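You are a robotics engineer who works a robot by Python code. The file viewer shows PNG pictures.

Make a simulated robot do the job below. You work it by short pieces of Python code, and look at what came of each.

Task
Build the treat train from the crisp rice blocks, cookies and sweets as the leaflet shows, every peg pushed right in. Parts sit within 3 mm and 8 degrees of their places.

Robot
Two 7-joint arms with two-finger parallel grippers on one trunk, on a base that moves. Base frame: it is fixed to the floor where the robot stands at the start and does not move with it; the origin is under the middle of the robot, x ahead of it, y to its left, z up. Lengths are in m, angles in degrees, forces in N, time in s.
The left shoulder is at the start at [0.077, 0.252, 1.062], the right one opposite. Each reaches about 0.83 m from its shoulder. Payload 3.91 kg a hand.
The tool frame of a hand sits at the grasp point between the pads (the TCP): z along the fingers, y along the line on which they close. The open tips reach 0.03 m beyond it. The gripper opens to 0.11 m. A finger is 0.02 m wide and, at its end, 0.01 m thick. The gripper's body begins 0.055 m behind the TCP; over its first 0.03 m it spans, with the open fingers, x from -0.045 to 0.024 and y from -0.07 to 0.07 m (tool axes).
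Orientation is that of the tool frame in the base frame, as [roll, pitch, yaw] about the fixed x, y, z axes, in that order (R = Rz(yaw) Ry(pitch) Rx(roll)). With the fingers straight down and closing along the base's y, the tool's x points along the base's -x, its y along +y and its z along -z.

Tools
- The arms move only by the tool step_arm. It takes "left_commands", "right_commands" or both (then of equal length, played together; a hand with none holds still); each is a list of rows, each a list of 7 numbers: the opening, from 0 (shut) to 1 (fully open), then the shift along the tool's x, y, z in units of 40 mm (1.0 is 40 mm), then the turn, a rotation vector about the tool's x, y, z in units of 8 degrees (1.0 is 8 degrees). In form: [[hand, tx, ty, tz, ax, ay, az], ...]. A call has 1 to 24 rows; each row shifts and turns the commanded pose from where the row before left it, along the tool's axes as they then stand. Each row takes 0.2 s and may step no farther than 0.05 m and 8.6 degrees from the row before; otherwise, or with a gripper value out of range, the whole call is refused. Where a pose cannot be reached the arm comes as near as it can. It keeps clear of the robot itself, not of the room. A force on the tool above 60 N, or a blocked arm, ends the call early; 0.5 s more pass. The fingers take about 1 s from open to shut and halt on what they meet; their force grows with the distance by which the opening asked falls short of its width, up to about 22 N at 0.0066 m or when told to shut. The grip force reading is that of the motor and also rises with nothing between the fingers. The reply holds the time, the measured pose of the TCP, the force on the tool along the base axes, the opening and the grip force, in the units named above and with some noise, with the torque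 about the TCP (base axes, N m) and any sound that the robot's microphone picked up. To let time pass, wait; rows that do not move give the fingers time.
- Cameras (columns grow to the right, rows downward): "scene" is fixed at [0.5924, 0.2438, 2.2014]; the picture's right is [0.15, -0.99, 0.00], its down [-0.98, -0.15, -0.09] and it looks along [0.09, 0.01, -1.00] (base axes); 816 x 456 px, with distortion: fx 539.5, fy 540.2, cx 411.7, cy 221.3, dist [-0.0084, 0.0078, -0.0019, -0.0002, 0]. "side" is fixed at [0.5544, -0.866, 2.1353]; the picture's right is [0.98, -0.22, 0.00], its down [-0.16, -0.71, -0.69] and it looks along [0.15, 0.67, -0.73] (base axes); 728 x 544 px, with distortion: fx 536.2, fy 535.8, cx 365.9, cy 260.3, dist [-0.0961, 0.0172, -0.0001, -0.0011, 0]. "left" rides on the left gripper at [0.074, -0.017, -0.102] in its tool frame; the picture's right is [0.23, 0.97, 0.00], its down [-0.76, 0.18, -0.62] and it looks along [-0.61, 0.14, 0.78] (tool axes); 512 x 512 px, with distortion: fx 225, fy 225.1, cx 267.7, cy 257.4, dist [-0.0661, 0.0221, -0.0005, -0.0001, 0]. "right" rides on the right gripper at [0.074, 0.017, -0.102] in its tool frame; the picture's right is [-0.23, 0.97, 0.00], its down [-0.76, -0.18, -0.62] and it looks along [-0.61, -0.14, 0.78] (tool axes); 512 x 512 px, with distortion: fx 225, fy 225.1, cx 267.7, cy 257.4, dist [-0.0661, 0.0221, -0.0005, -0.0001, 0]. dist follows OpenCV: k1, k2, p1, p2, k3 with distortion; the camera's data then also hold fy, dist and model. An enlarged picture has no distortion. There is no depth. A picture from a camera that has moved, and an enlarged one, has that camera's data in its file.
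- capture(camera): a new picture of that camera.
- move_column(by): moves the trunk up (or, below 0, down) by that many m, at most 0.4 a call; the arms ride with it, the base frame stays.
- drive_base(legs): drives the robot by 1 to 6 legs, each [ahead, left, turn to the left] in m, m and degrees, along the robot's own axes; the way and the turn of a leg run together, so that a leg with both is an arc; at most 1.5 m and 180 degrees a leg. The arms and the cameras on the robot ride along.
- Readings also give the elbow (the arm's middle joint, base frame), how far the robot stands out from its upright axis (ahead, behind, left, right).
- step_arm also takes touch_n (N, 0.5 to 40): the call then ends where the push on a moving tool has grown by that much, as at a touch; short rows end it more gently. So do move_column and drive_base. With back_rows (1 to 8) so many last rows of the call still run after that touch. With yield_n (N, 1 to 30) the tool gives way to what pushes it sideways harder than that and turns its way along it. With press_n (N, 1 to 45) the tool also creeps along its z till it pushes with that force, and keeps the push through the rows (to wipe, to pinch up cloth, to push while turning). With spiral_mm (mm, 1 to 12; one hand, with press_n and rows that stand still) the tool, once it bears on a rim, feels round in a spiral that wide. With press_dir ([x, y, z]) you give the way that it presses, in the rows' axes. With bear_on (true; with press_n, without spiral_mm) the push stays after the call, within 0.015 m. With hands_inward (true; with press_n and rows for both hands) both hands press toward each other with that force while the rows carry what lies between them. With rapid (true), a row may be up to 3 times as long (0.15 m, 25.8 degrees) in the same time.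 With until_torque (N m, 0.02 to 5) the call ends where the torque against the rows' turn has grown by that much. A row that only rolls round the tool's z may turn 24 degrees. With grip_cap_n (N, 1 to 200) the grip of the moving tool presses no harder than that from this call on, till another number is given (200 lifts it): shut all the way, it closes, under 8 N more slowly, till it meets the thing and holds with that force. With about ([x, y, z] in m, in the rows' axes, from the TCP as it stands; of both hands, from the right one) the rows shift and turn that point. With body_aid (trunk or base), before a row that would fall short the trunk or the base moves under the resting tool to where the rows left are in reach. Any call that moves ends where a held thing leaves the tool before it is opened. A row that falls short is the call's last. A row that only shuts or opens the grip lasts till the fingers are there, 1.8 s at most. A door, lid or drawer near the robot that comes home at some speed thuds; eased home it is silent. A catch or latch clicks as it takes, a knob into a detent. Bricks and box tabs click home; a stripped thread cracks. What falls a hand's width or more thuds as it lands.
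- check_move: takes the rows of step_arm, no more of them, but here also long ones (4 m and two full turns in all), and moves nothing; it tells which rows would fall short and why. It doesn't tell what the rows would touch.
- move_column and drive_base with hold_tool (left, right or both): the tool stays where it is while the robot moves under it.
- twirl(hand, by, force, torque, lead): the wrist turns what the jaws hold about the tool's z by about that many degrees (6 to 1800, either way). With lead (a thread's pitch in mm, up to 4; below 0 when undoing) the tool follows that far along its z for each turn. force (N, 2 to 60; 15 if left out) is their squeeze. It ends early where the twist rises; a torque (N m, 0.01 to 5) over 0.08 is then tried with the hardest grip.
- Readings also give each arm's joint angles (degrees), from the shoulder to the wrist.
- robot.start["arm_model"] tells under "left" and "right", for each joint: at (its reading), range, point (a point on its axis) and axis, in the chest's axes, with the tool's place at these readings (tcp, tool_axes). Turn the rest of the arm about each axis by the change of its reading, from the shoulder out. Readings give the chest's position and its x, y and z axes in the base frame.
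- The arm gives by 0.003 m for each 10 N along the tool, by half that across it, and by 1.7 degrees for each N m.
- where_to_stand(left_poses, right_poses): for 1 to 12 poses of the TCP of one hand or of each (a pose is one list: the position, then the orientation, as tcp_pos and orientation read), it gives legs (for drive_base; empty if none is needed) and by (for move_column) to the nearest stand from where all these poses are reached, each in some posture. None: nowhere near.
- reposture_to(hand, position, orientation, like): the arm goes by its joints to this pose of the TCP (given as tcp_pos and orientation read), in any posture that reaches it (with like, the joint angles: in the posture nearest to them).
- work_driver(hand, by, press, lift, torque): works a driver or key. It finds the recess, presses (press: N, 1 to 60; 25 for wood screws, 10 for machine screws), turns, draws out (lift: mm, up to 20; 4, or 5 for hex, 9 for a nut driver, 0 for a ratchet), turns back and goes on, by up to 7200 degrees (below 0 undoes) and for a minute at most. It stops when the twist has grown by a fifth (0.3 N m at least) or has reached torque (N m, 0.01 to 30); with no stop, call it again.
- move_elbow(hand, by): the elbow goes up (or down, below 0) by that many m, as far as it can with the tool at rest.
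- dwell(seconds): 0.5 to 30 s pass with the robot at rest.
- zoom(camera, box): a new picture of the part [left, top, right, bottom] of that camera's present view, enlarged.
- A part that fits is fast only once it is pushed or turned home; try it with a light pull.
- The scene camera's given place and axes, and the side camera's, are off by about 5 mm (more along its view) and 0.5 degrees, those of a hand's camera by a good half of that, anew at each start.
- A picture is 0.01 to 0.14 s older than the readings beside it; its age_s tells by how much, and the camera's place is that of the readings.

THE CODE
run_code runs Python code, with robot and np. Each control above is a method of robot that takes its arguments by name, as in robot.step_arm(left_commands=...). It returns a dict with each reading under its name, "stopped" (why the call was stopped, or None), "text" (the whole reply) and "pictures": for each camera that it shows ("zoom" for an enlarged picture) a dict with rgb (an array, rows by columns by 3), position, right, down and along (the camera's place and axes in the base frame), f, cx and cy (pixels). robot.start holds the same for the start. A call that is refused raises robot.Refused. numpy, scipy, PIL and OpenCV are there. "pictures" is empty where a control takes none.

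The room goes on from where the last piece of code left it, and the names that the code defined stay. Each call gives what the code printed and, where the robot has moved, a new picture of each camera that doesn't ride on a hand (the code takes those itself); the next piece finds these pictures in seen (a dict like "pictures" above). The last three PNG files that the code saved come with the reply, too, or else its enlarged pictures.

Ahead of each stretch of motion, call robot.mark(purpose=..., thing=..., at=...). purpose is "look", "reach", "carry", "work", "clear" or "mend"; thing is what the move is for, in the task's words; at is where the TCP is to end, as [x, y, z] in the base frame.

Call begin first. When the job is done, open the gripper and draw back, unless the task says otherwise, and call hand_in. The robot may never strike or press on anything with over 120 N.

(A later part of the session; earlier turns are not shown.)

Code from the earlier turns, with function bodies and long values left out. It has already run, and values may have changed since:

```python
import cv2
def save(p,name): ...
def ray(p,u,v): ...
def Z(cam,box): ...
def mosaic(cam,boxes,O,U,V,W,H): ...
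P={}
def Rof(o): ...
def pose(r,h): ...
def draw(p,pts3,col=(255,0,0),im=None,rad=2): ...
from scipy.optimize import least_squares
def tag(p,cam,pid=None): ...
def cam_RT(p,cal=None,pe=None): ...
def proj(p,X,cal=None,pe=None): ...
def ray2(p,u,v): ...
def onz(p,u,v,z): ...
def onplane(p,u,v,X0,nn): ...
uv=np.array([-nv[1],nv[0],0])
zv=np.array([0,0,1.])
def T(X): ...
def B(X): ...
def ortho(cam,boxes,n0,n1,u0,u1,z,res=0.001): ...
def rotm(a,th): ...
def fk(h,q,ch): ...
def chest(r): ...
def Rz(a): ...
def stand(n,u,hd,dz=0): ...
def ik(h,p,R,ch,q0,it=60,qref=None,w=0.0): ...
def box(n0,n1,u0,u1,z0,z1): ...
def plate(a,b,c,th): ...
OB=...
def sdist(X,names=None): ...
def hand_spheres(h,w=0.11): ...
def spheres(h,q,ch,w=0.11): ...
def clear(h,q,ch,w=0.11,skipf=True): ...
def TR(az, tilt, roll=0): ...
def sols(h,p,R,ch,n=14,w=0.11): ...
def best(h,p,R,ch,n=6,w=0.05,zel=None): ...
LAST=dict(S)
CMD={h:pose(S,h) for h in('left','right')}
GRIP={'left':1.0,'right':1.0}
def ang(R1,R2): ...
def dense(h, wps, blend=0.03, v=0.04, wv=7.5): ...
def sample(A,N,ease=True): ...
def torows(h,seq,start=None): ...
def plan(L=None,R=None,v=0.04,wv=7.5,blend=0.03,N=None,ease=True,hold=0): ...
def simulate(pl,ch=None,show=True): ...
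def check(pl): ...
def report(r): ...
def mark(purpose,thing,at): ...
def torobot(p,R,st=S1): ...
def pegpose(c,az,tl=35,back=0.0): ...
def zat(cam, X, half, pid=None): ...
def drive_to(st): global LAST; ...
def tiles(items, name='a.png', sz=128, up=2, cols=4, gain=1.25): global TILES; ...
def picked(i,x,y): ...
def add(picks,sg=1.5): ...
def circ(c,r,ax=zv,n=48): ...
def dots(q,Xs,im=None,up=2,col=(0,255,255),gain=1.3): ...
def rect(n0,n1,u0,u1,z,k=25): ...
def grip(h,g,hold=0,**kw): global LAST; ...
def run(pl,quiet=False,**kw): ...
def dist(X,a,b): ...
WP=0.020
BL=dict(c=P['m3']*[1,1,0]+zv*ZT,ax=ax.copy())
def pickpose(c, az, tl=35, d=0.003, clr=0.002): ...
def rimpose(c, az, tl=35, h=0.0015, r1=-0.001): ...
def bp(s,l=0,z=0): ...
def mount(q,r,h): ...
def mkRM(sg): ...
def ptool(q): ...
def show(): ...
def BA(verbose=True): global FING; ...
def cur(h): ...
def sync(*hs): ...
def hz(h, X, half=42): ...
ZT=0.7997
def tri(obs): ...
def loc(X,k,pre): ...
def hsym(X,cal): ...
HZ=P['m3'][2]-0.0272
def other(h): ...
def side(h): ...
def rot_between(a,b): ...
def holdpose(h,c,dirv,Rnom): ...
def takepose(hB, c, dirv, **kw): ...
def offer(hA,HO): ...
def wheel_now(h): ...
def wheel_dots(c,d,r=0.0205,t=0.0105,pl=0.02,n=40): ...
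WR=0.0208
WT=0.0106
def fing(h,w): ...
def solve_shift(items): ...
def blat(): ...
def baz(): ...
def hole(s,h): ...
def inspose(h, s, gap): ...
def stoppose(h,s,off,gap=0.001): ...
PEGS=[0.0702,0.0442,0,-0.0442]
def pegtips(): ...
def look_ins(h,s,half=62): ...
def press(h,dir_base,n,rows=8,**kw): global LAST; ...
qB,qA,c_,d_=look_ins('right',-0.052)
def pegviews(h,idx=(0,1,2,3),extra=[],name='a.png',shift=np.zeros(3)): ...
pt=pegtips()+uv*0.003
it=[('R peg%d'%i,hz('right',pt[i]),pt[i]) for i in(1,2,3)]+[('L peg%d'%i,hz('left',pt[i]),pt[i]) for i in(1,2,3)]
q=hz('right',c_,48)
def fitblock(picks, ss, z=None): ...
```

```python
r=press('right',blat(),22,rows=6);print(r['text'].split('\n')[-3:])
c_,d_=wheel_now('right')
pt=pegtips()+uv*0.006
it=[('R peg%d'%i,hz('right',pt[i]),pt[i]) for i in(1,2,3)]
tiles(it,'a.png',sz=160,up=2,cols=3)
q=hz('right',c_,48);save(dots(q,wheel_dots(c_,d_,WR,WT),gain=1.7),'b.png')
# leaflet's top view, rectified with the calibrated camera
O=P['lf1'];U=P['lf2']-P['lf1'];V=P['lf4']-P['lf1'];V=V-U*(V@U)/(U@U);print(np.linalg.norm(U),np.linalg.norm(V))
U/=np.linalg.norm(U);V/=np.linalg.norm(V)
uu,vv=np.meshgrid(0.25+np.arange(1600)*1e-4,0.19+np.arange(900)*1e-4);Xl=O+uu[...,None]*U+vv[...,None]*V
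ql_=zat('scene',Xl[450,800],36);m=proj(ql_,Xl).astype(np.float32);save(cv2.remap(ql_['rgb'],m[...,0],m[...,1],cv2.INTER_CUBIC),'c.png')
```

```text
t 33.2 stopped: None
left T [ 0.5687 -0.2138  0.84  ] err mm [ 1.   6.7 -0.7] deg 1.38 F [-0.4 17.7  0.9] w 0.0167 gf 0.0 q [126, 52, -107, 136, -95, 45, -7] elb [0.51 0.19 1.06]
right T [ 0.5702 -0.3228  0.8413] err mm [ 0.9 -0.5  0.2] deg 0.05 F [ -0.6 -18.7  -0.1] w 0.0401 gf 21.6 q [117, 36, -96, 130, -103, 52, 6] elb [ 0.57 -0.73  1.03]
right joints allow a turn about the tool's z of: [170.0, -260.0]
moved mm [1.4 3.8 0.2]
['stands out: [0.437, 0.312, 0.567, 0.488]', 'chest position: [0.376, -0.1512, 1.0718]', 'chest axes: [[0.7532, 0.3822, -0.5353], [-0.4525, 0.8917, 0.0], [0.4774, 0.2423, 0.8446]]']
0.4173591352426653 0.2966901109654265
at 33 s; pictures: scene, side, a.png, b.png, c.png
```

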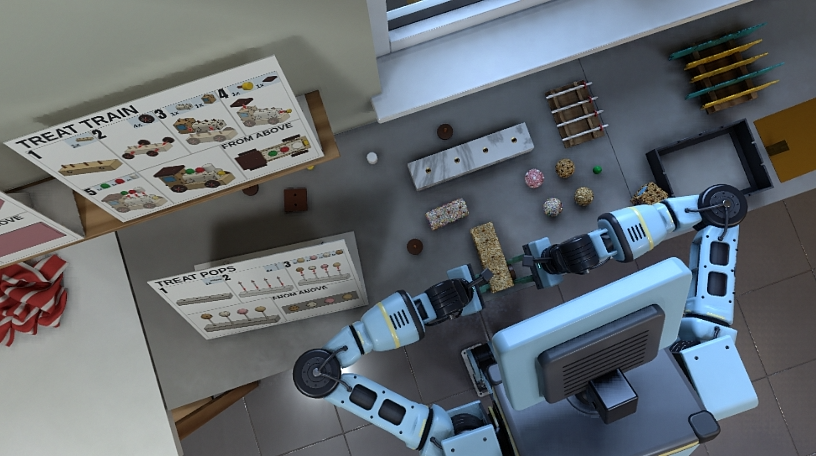

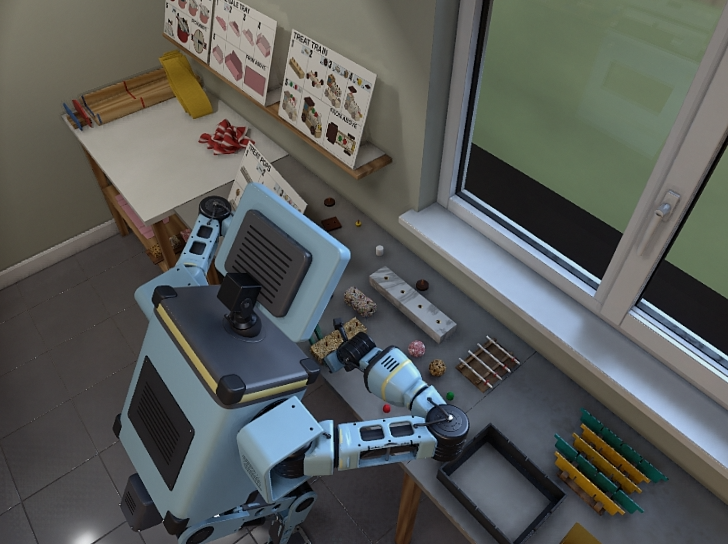

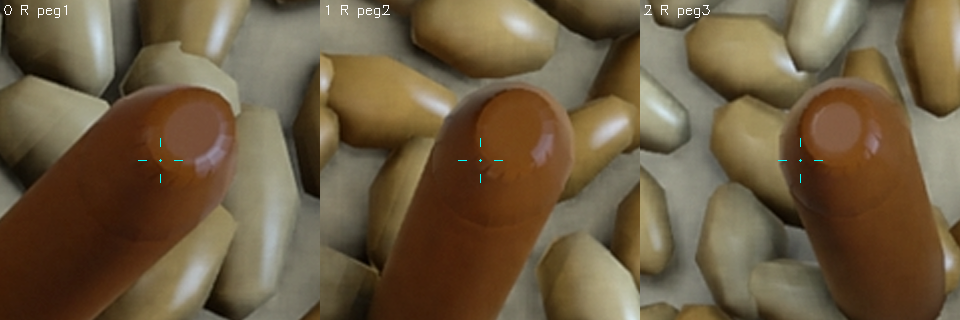

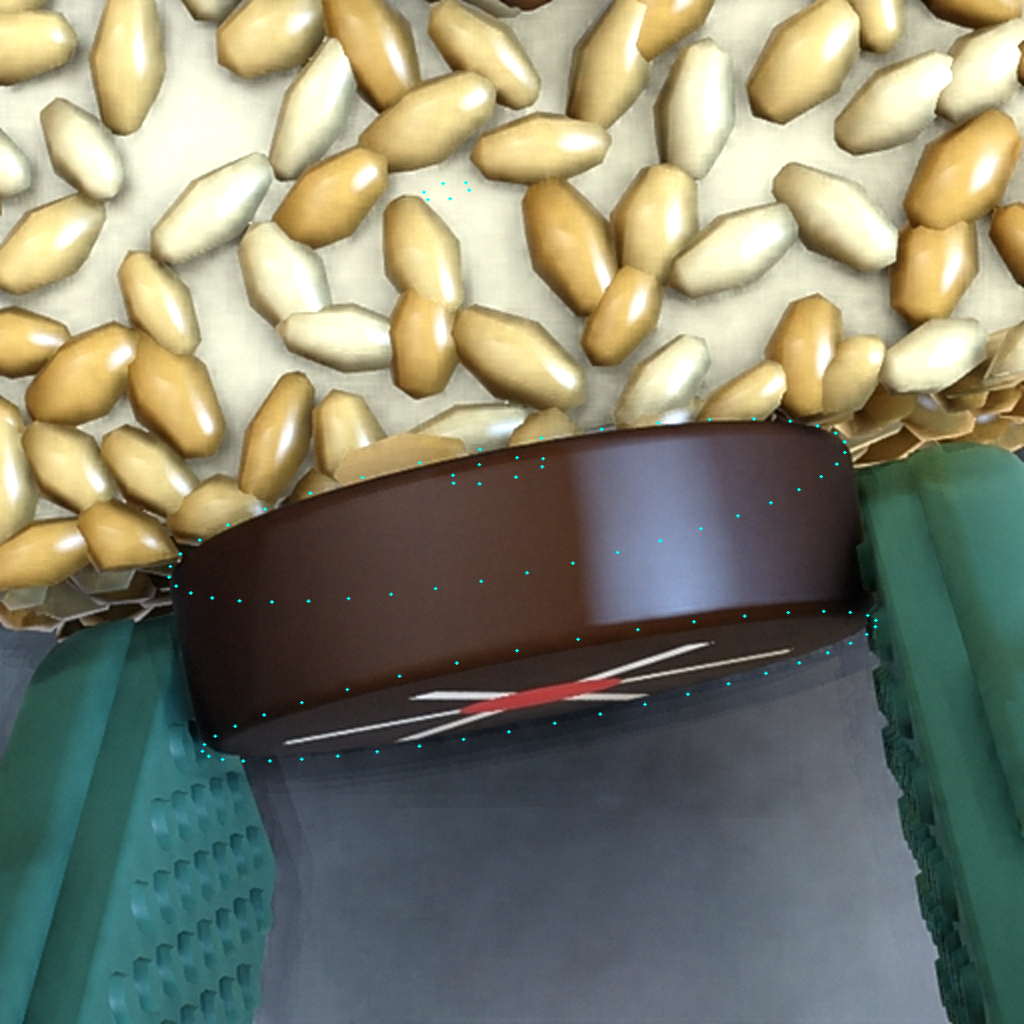

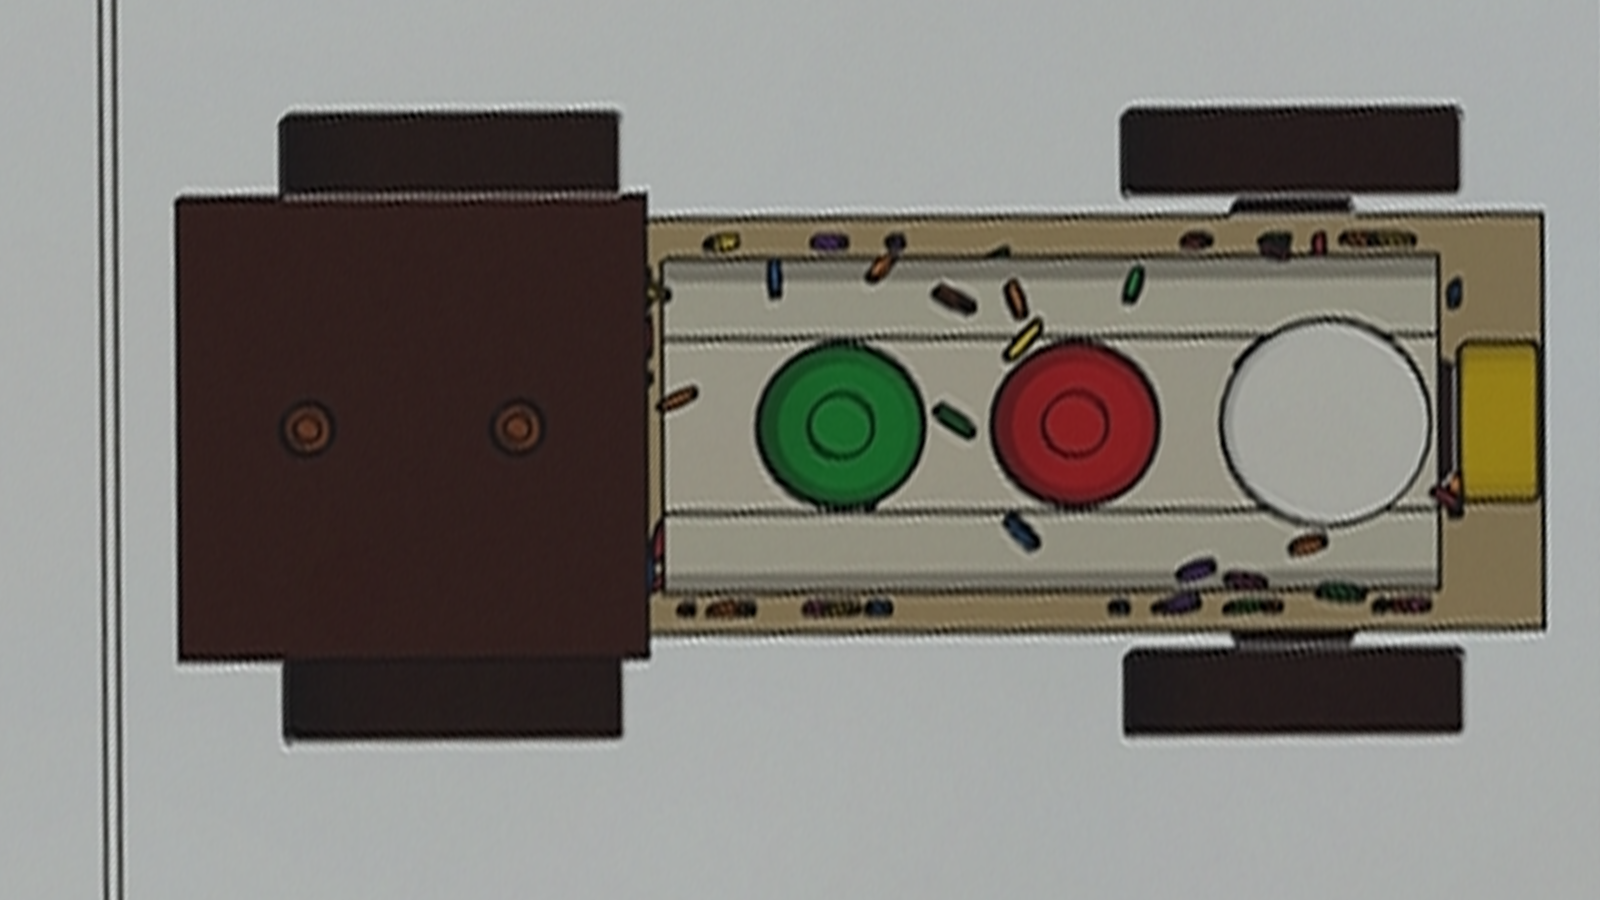

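```python
sync('right');p0,R0=CMD['right']
mark('work','first cookie wheel',p0-blat()*0.009)
r=run(plan(R=[(p0-blat()*0.009,R0,0)],N=3))
c_,d_=wheel_now('right')
sh=(c_+blat()*0.029-bp(-0.052))*[1,1,0];print(T(sh))
pt=pegtips()+sh
it=[('R peg%d'%i,hz('right',pt[i]),pt[i]) for i in(1,2,3)]
tiles(it,'a.png',sz=160,up=2,cols=3)
q=hz('right',c_,48);save(dots(q,wheel_dots(c_,d_,WR,WT),gain=1.4),'b.png')
```

```text
t 34.1 stopped: None
left T [ 0.5685 -0.2184  0.8409] err mm [0.8 2.1 0.2] deg 0.71 F [-0.6  7.2  0.3] w 0.0167 gf 0.1 q [125, 52, -107, 136, -95, 44, -7] elb [0.51 0.18 1.06]
right T [ 0.5684 -0.326   0.8416] err mm [-0.9  5.3  0.5] deg 0.68 F [ 0.2 -6.8  0.3] w 0.0401 gf 21.9 q [116, 37, -96, 131, -103, 52, 5] elb [ 0.56 -0.74  1.03]
right joints allow a turn about the tool's z of: [170.0, -180.0]
[1.39354254e-05 3.84879363e-03 0.00000000e+00]
at 34 s; pictures: scene, side, a.png, b.png
```

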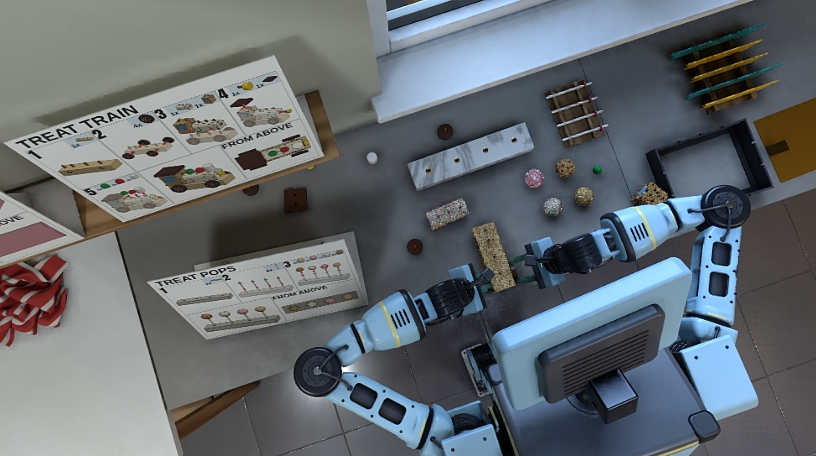

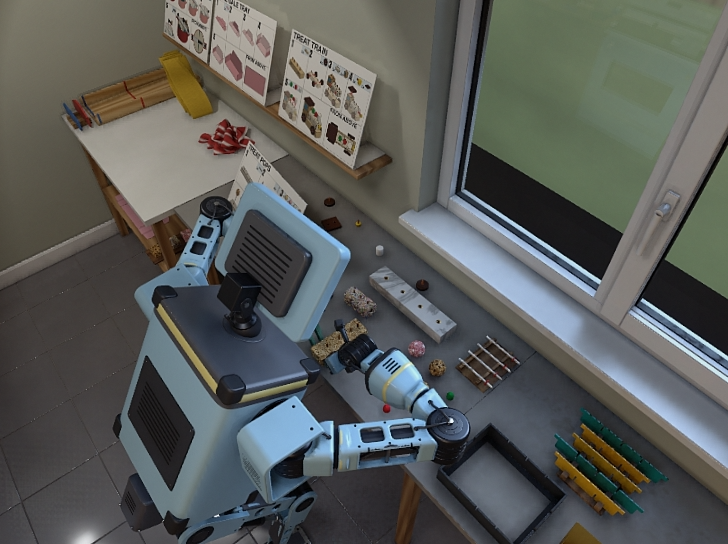

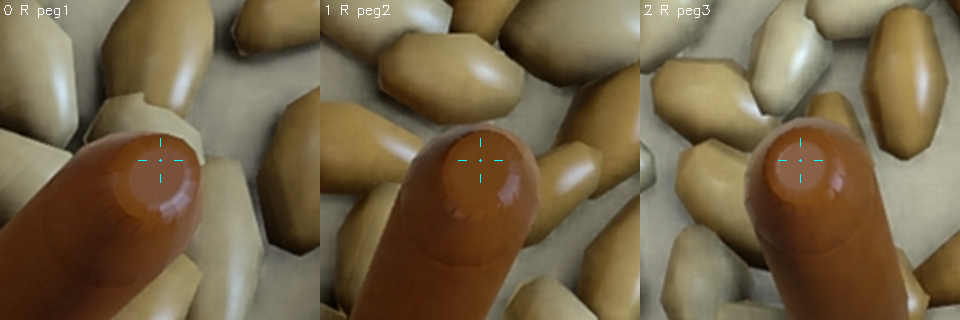

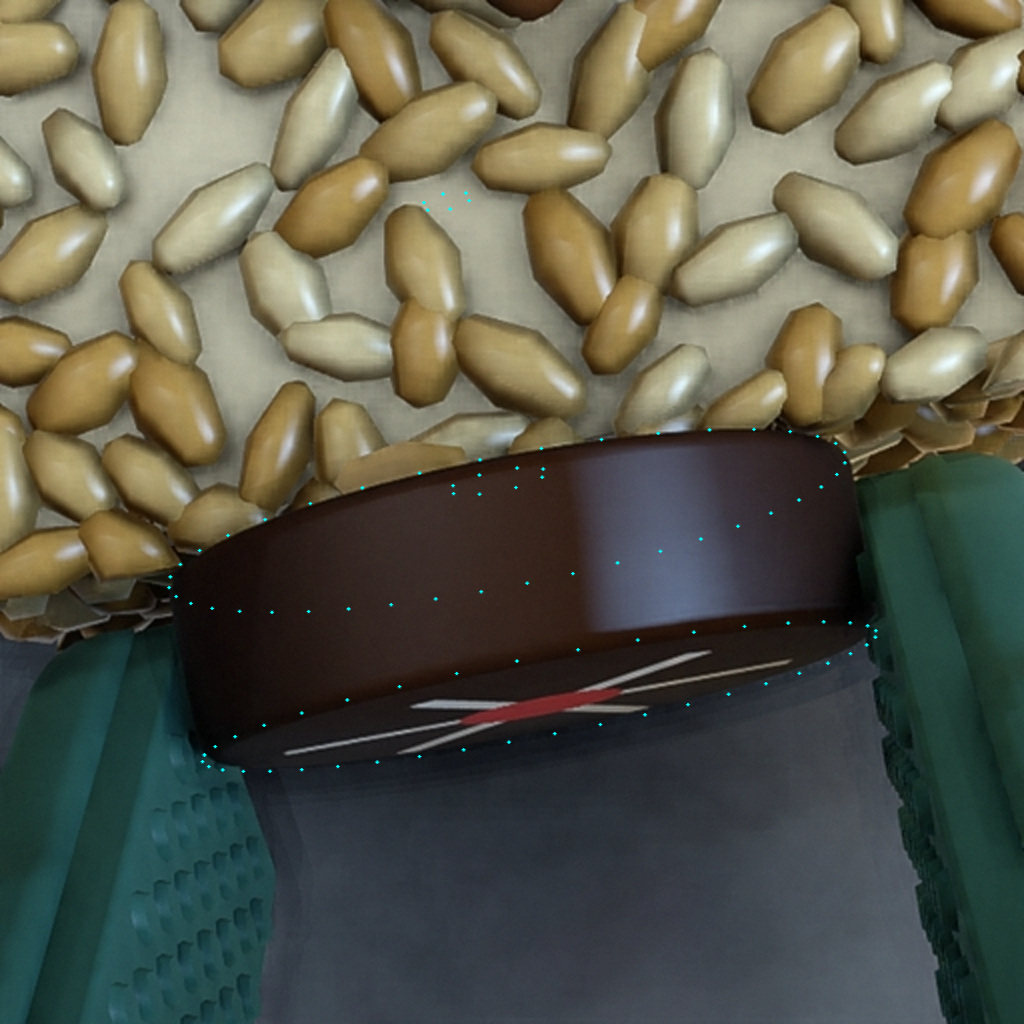

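```python
p0,R0=CMD['right']
r=run(plan(R=[(p0-blat()*0.008,R0,0)],N=3))
c_,d_=wheel_now('right')
sh=(c_+blat()*0.029-bp(-0.052))*[1,1,0];print(T(sh))
pt=pegtips()+sh
it=[('R peg%d'%i,hz('right',pt[i]),pt[i]) for i in(1,2,3)]
tiles(it,'a.png',sz=160,up=2,cols=3)
q=hz('left',bp(-.052,0.005,0.03),70);save(dots(q,wheel_dots(c_,d_,WR,WT),gain=1.4),'b.png')
```

```text
t 35.0 stopped: None
left T [ 0.5679 -0.2216  0.8401] err mm [ 0.2 -1.1 -0.6] deg 0.41 F [-0.1 -0.2  0.2] w 0.0167 gf 0.0 q [125, 51, -107, 136, -95, 44, -7] elb [0.51 0.18 1.06]
right T [ 0.5674 -0.3331  0.8415] err mm [-1.9  6.2  0.4] deg 1.09 F [-0.  -0.3  0.5] w 0.0401 gf 21.5 q [116, 39, -96, 131, -102, 51, 4] elb [ 0.55 -0.75  1.03]
right joints allow a turn about the tool's z of: [170.0, -180.0]
[-4.70295498e-05 -2.55362584e-03  0.00000000e+00]
at 35 s; pictures: scene, side, a.png, b.png
```

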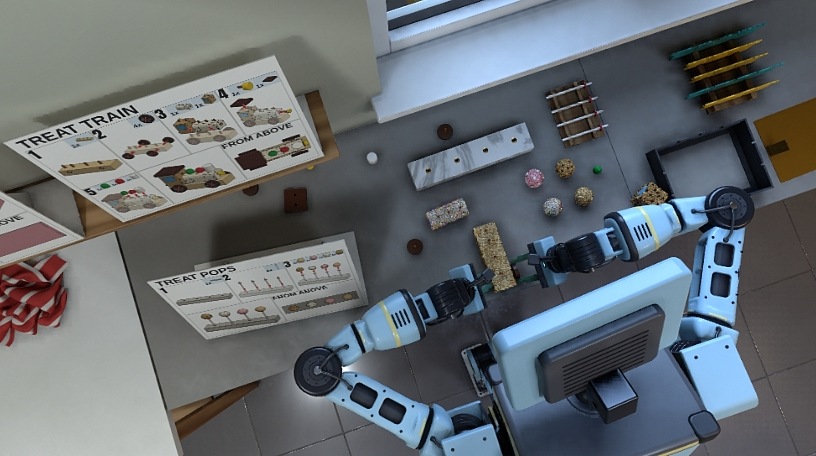

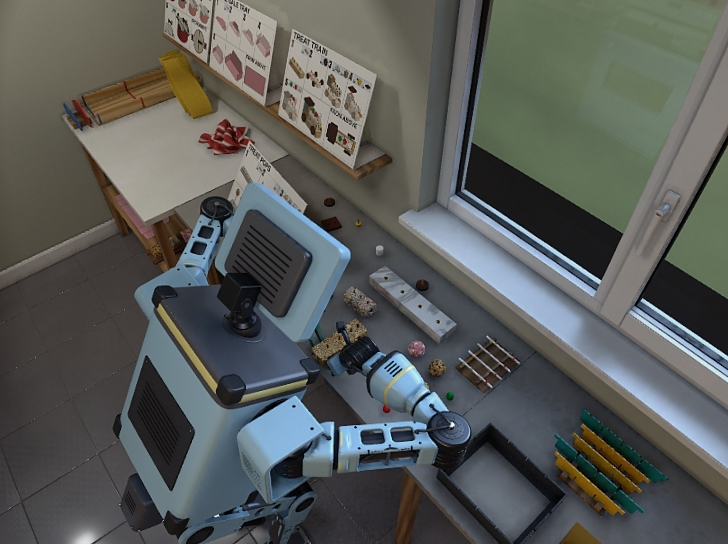

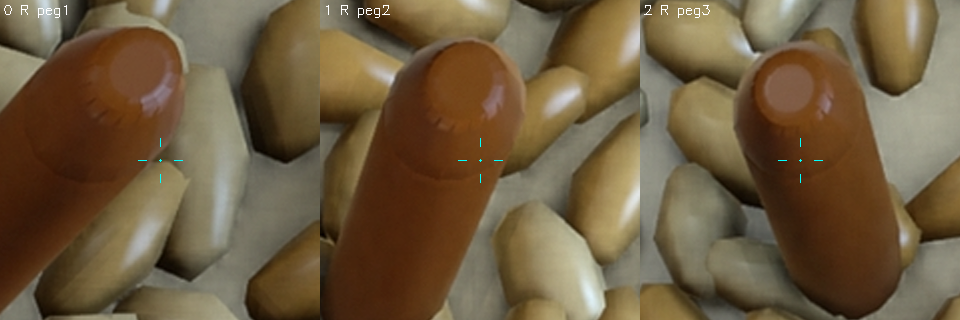

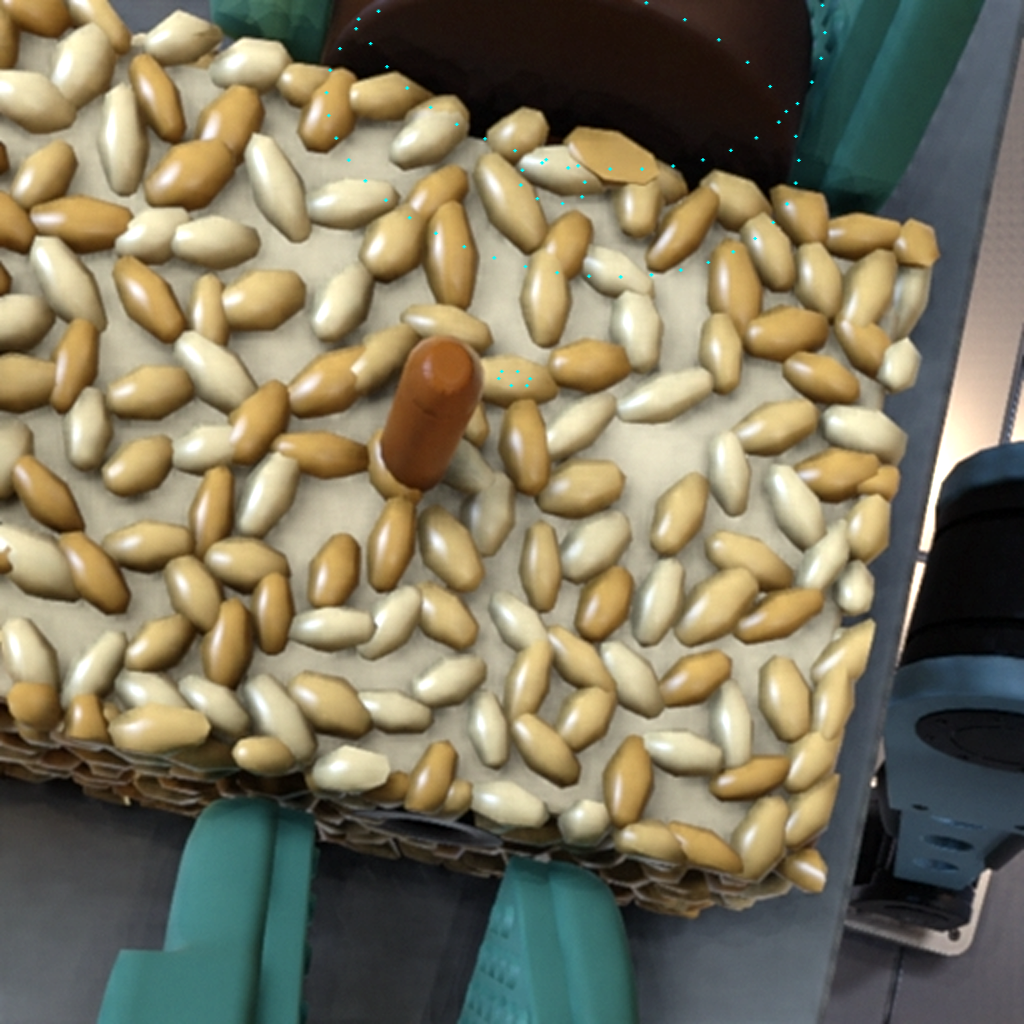

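```python
def gapR(h='right',ref=[None]):
    # block's shift against the wheel, from the rice texture in a fixed enlargement of the holding hand's camera
    q=Z(h,[225,120,311,206]);g=cv2.cvtColor(q['rgb'],cv2.COLOR_RGB2GRAY).astype(np.float32)
    return q,g
def step(h,dv,hold=3):
    p0,R0=CMD[h];return run(plan(**{h[0].upper():[(p0+dv,R0,GRIP[h])]},N=1,hold=hold),quiet=True)
def shiftpx(g0,g1):
    t=g0[140:300,150:360];m=cv2.matchTemplate(g1,t,cv2.TM_CCOEFF_NORMED);_,mx,_,lc=cv2.minMaxLoc(m);return lc[0]-150,lc[1]-140,round(mx,2)
q0,g0=gapR();save(q0,'a.png')
mark('mend','first cookie wheel',CMD['right'][0]+blat()*0.004)
for i in range(5):
    r=step('right',blat()*0.001)
    q1,g1=gapR();print(i,'R u %.4f'%T(r['right_tcp_pos'])[1],'FR',np.round(T(r['right_ft_force']),2),'FL',np.round(T(r['left_ft_force']),2),shiftpx(g0,g1),[l for l in r['text'].split('\n') if 'sound' in l or 'hear' in l])
print(q0['f']);save(q1,'b.png')
```

```text
0 R u -0.3315 FR [-0.36 -0.04 -0.3 ] FL [0.05 0.31 0.2 ] (2, 5, 0.99) []
1 R u -0.3309 FR [ 0.52 -0.95  0.4 ] FL [0.32 0.4  0.1 ] (0, 15, 0.99) []
2 R u -0.3295 FR [ 0.44 -0.45 -0.8 ] FL [-0.8   0.19  0.7 ] (9, 27, 0.99) []
3 R u -0.3290 FR [-0.68 -0.66  0.2 ] FL [-0.25  1.48  0.  ] (8, 33, 0.98) []
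4 R u -0.3285 FR [-0.88 -1.69  0.3 ] FL [ 0.33  1.29 -0.8 ] (8, 35, 0.98) []
1292.6
at 40 s; pictures: scene, side, a.png, b.png
```

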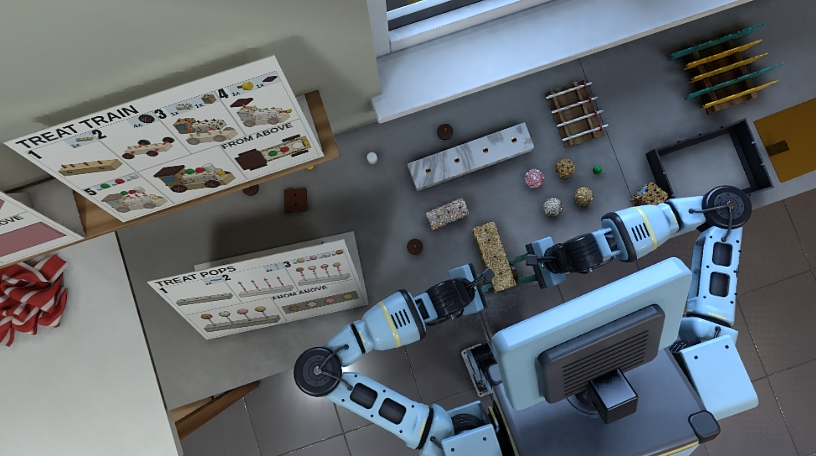

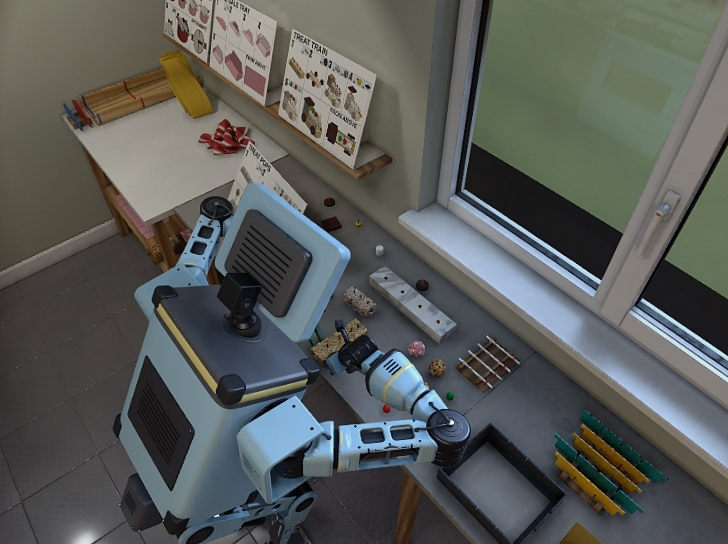

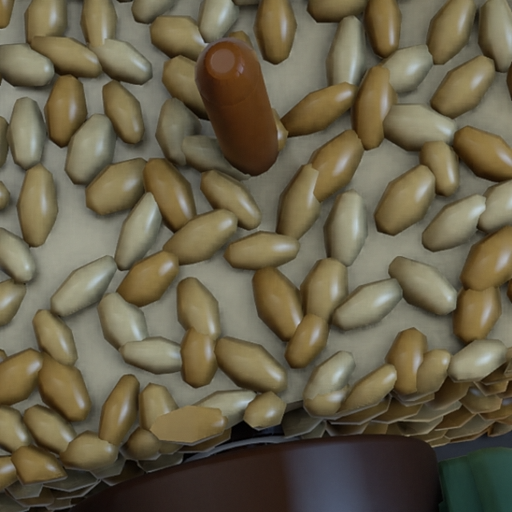

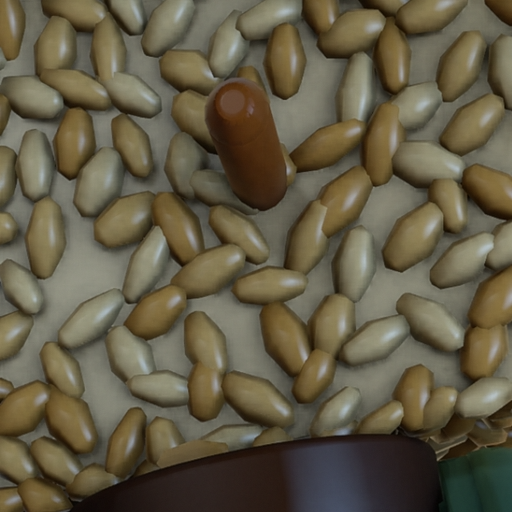

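```python
OB['boiler']=box(.738,.786,-.25,-.148,.8,.845);OB['block']=box(.533,.706,-.315,-.235,.8,.85)
mark('clear','first cookie wheel',CMD['right'][0])
r=grip('right',0.52)
q2,g2_=gapR();save(np.hstack([q1['rgb'],q2['rgb']]),'a.png');print(shiftpx(g0,g2_))
sync()
wB=P['wB_tip']*[1,1,0]+zv*(ZT+WT)
for az in(-25,-35,-45,-55):
    pA,RA=pickpose(wB,az);p0,R0=CMD['left']
    pl_=plan(L=[(p0+uv*0.02+zv*0.025,R0,0.15),(pA-RA[:,2]*0.05+zv*0.005,RA,0.22),(pA-RA[:,2]*0.014,RA,0.22)])
    print(az);OBb=OB.pop('block');simulate(pl_);OB['block']=OBb
```

```text
t 40.1 stopped: None
left T [ 0.569  -0.2217  0.8409] err mm [ 1.4 -1.2  0.2] deg 0.41 F [ 0.2  2.1 -0.4] w 0.0167 gf 0.1 q [125, 51, -107, 136, -95, 44, -7] elb [0.51 0.18 1.06]
right T [ 0.5668 -0.3273  0.8412] err mm [-2.5  7.   0.1] deg 0.99 F [-0.2 -0.4 -0.5] w 0.0571 gf 0.1 q [116, 38, -96, 131, -103, 52, 5] elb [ 0.55 -0.74  1.03]
right joints allow a turn about the tool's z of: [170.0, -180.0]
(13, 48, 0.97)
-25
left 13 rows; clearance (0.051, 'pops', 'hand8', 11) ik err 0.0000 [127, 65, -106, 132, -125, 56, 54] elbow [0.45 0.23 1.07]
-35
left 11 rows; clearance (0.04, 'pops', 'hand8', 8) ik err 0.0000 [128, 67, -107, 130, -117, 50, 38] elbow [0.44 0.24 1.07]
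-45
left 10 rows; clearance (0.031, 'pops', 'hand8', 7) ik err 0.0000 [129, 68, -107, 126, -106, 46, 19] elbow [0.44 0.24 1.07]
-55
left 9 rows; clearance (0.029, 'pops', 'hand8', 6) ik err 0.0000 [129, 68, -107, 122, -94, 44, -1] elbow [0.44 0.24 1.07]
at 40 s; pictures: scene, side, a.png
```

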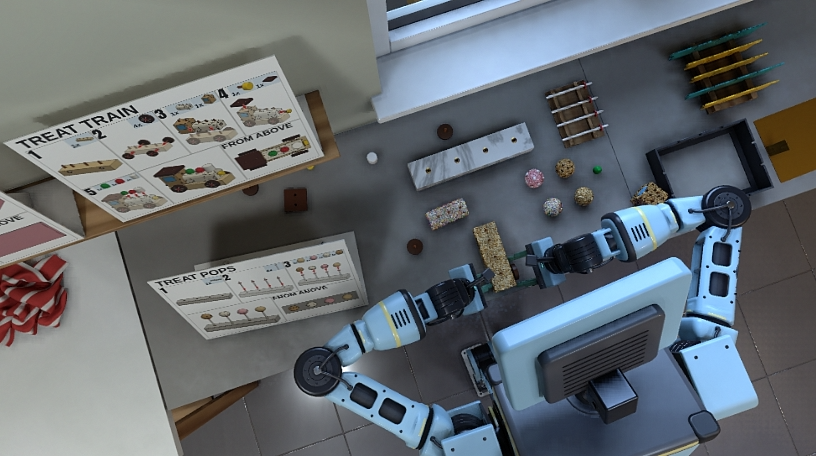

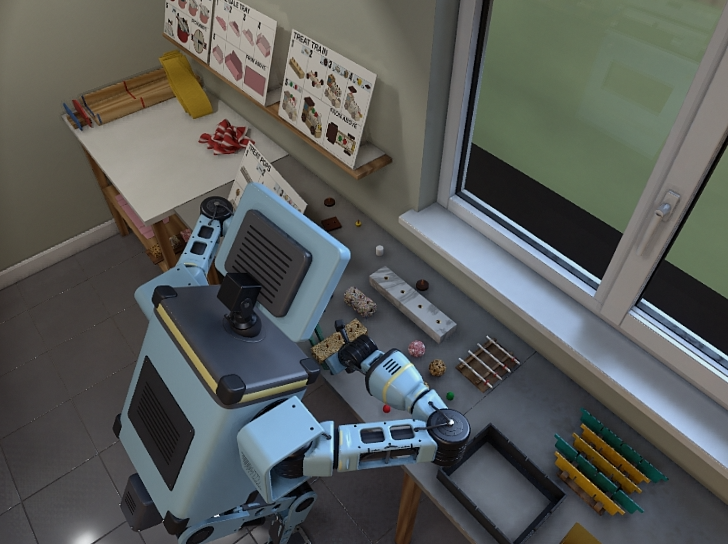

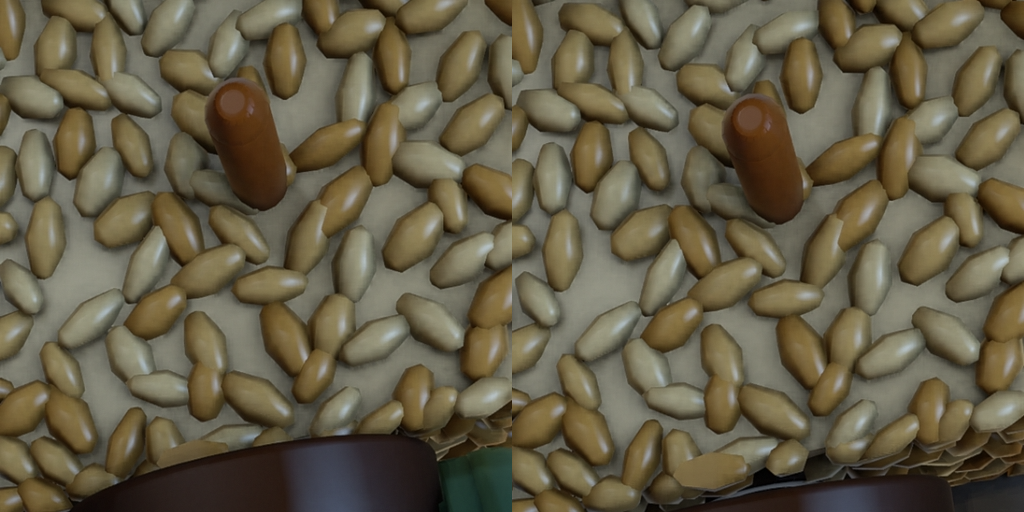

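```python
pt=pegtips()+uv*0.001
it=[('R peg%d'%i,hz('right',pt[i]),pt[i]) for i in(1,2,3)]
tiles(it,'a.png',sz=160,up=2,cols=3)
cw=bp(-0.052,-0.028)*[1,1,0]+zv*HZ
qw=hz('right',cw,50);save(dots(qw,wheel_dots(cw,blat(),WR,0.0102),gain=1.8),'b.png')
qw2=hz('left',cw+zv*0.01,45);save(dots(qw2,wheel_dots(cw,blat(),WR,0.0102),gain=1.8),'c.png')
```

```text
at 40 s; pictures: a.png, b.png, c.png
```

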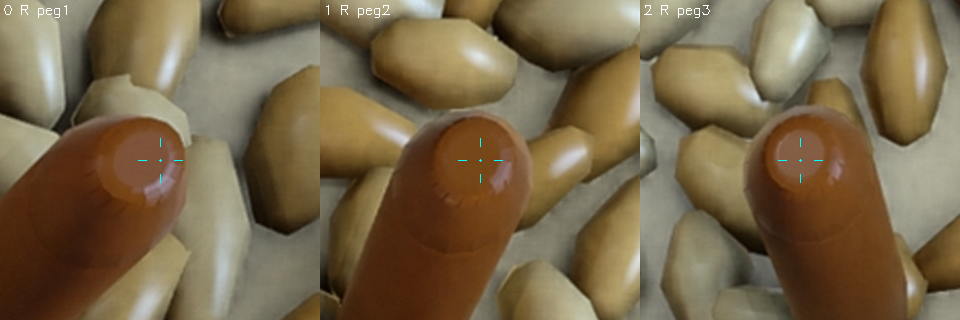

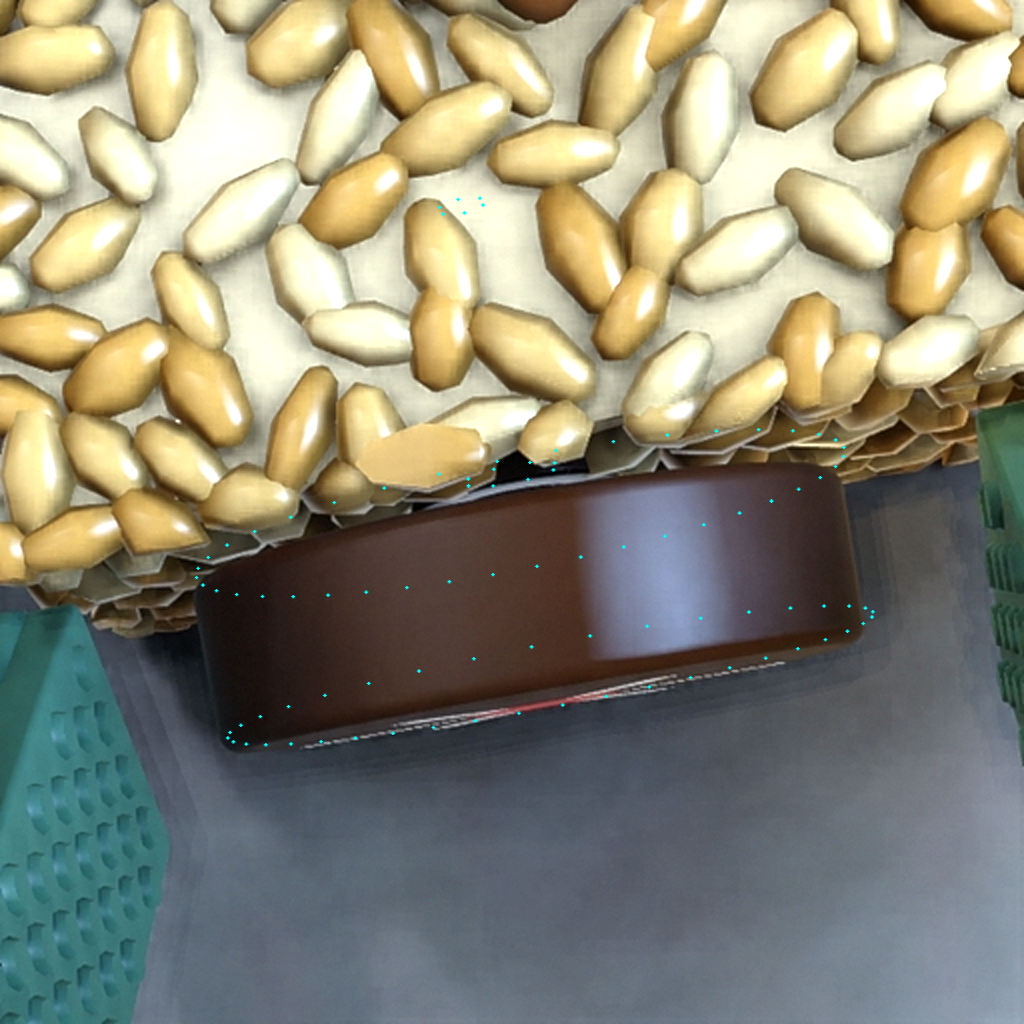

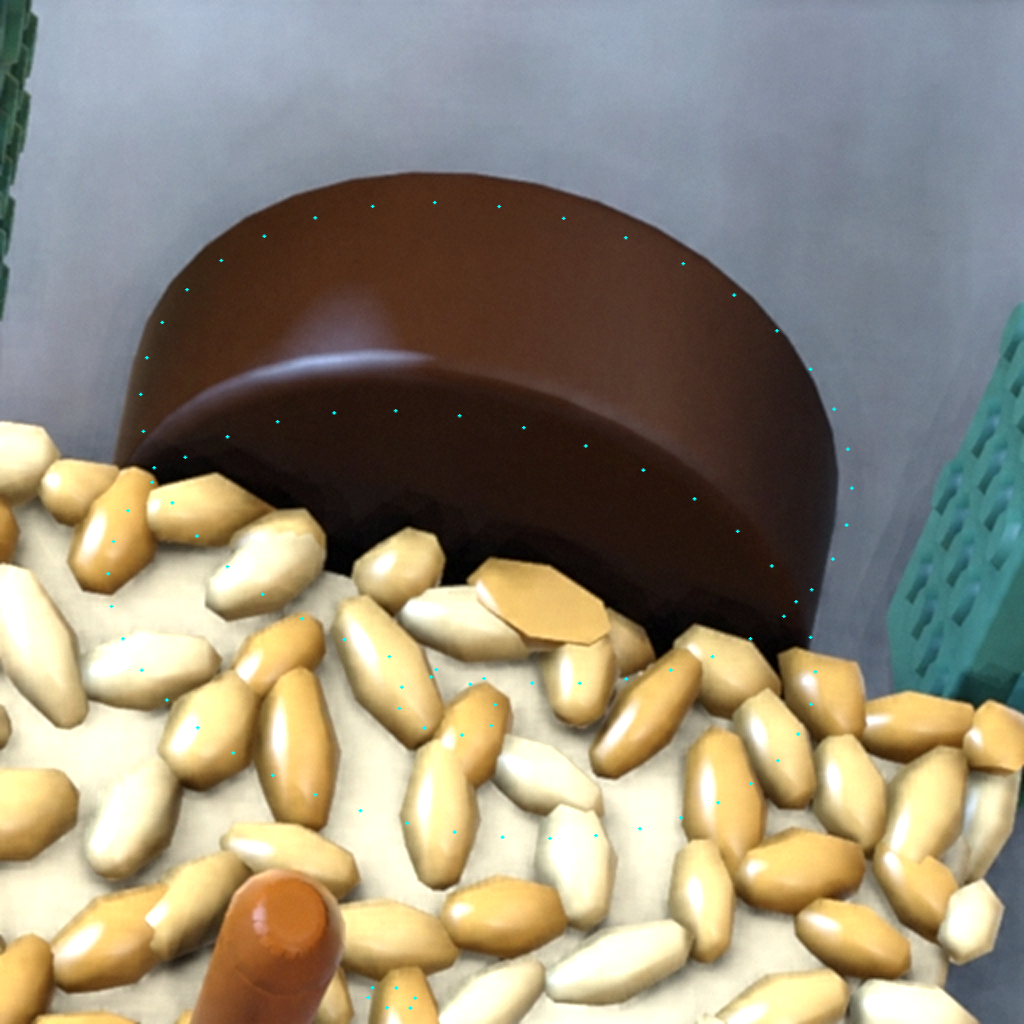

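```python
cb,ab=fitblock({0:(141,165),1:(474,156),2:(799,156)},PEGS[1:])
BL['c']=cb*[1,1,0]+zv*ZT;BL['ax']=ab
OB.pop('block',None)
HO=B([.585,-.295,.925])
(pa_,Ra_),(pb_,Rb_),dv=offer('left',HO)
pA,RA=pickpose(wB,-30);p0,R0=CMD['left'];p1,R1=CMD['right']
pl_=plan(L=[(p0+uv*0.02+zv*0.025,R0,0.15),(pA-RA[:,2]*0.05+zv*0.005,RA,0.22),(pA-RA[:,2]*0.016,RA,0.22)],R=[(p1-uv*0.025+zv*0.025,R1,0.52),(pb_-Rb_[:,2]*0.03,Rb_,0.54)])
simulate(pl_);check(pl_)
mark('reach','second cookie wheel',pA)
r=run(pl_)
def look_wheel(h,c,name='a.png'):
    q=hz(h,c,50);save(dots(q,np.vstack([circ(c,WR),circ(c+zv*WP,0.0015,zv,8)]),gain=1.6),name);return q
qw=look_wheel('left',wB)
```

```text
block [ 0.6195 -0.2735  0.8481] yaw -0.26 res [ 0.4 -0.6 -0.9  1.4  0.5 -0.7 -0.3]
left 12 rows; clearance (0.045, 'pops', 'hand8', 10) ik err 0.0000 [128, 66, -106, 131, -121, 53, 46] elbow [0.45 0.24 1.07]
right 12 rows; clearance (0.043, 'balls', 'hand18', 0) ik err 0.0002 [88, 56, -73, 130, -55, 24, -58] elbow [ 0.45 -0.82  0.95]
every row is in reach
t 43.2 stopped: None
left T [ 0.6902 -0.0814  0.8561] err mm [-1.1 -0.   0.4] deg 0.32 F [-0.1  0.4  0.3] w 0.0242 gf 0.0 q [127, 66, -105, 132, -121, 54, 46] elb [0.45 0.24 1.06]
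right T [ 0.5865 -0.3558  0.9241] err mm [1.5 0.4 0.3] deg 0.52 F [ 0.4 -0.2 -0.1] w 0.0582 gf 0.0 q [88, 56, -72, 130, -55, 24, -57] elb [ 0.45 -0.82  0.95]
left joints allow a turn about the tool's z of: [230.0, -130.0]|right joints allow a turn about the tool's z of: [340.0, -130.0]
at 43 s; pictures: scene, side, a.png
```

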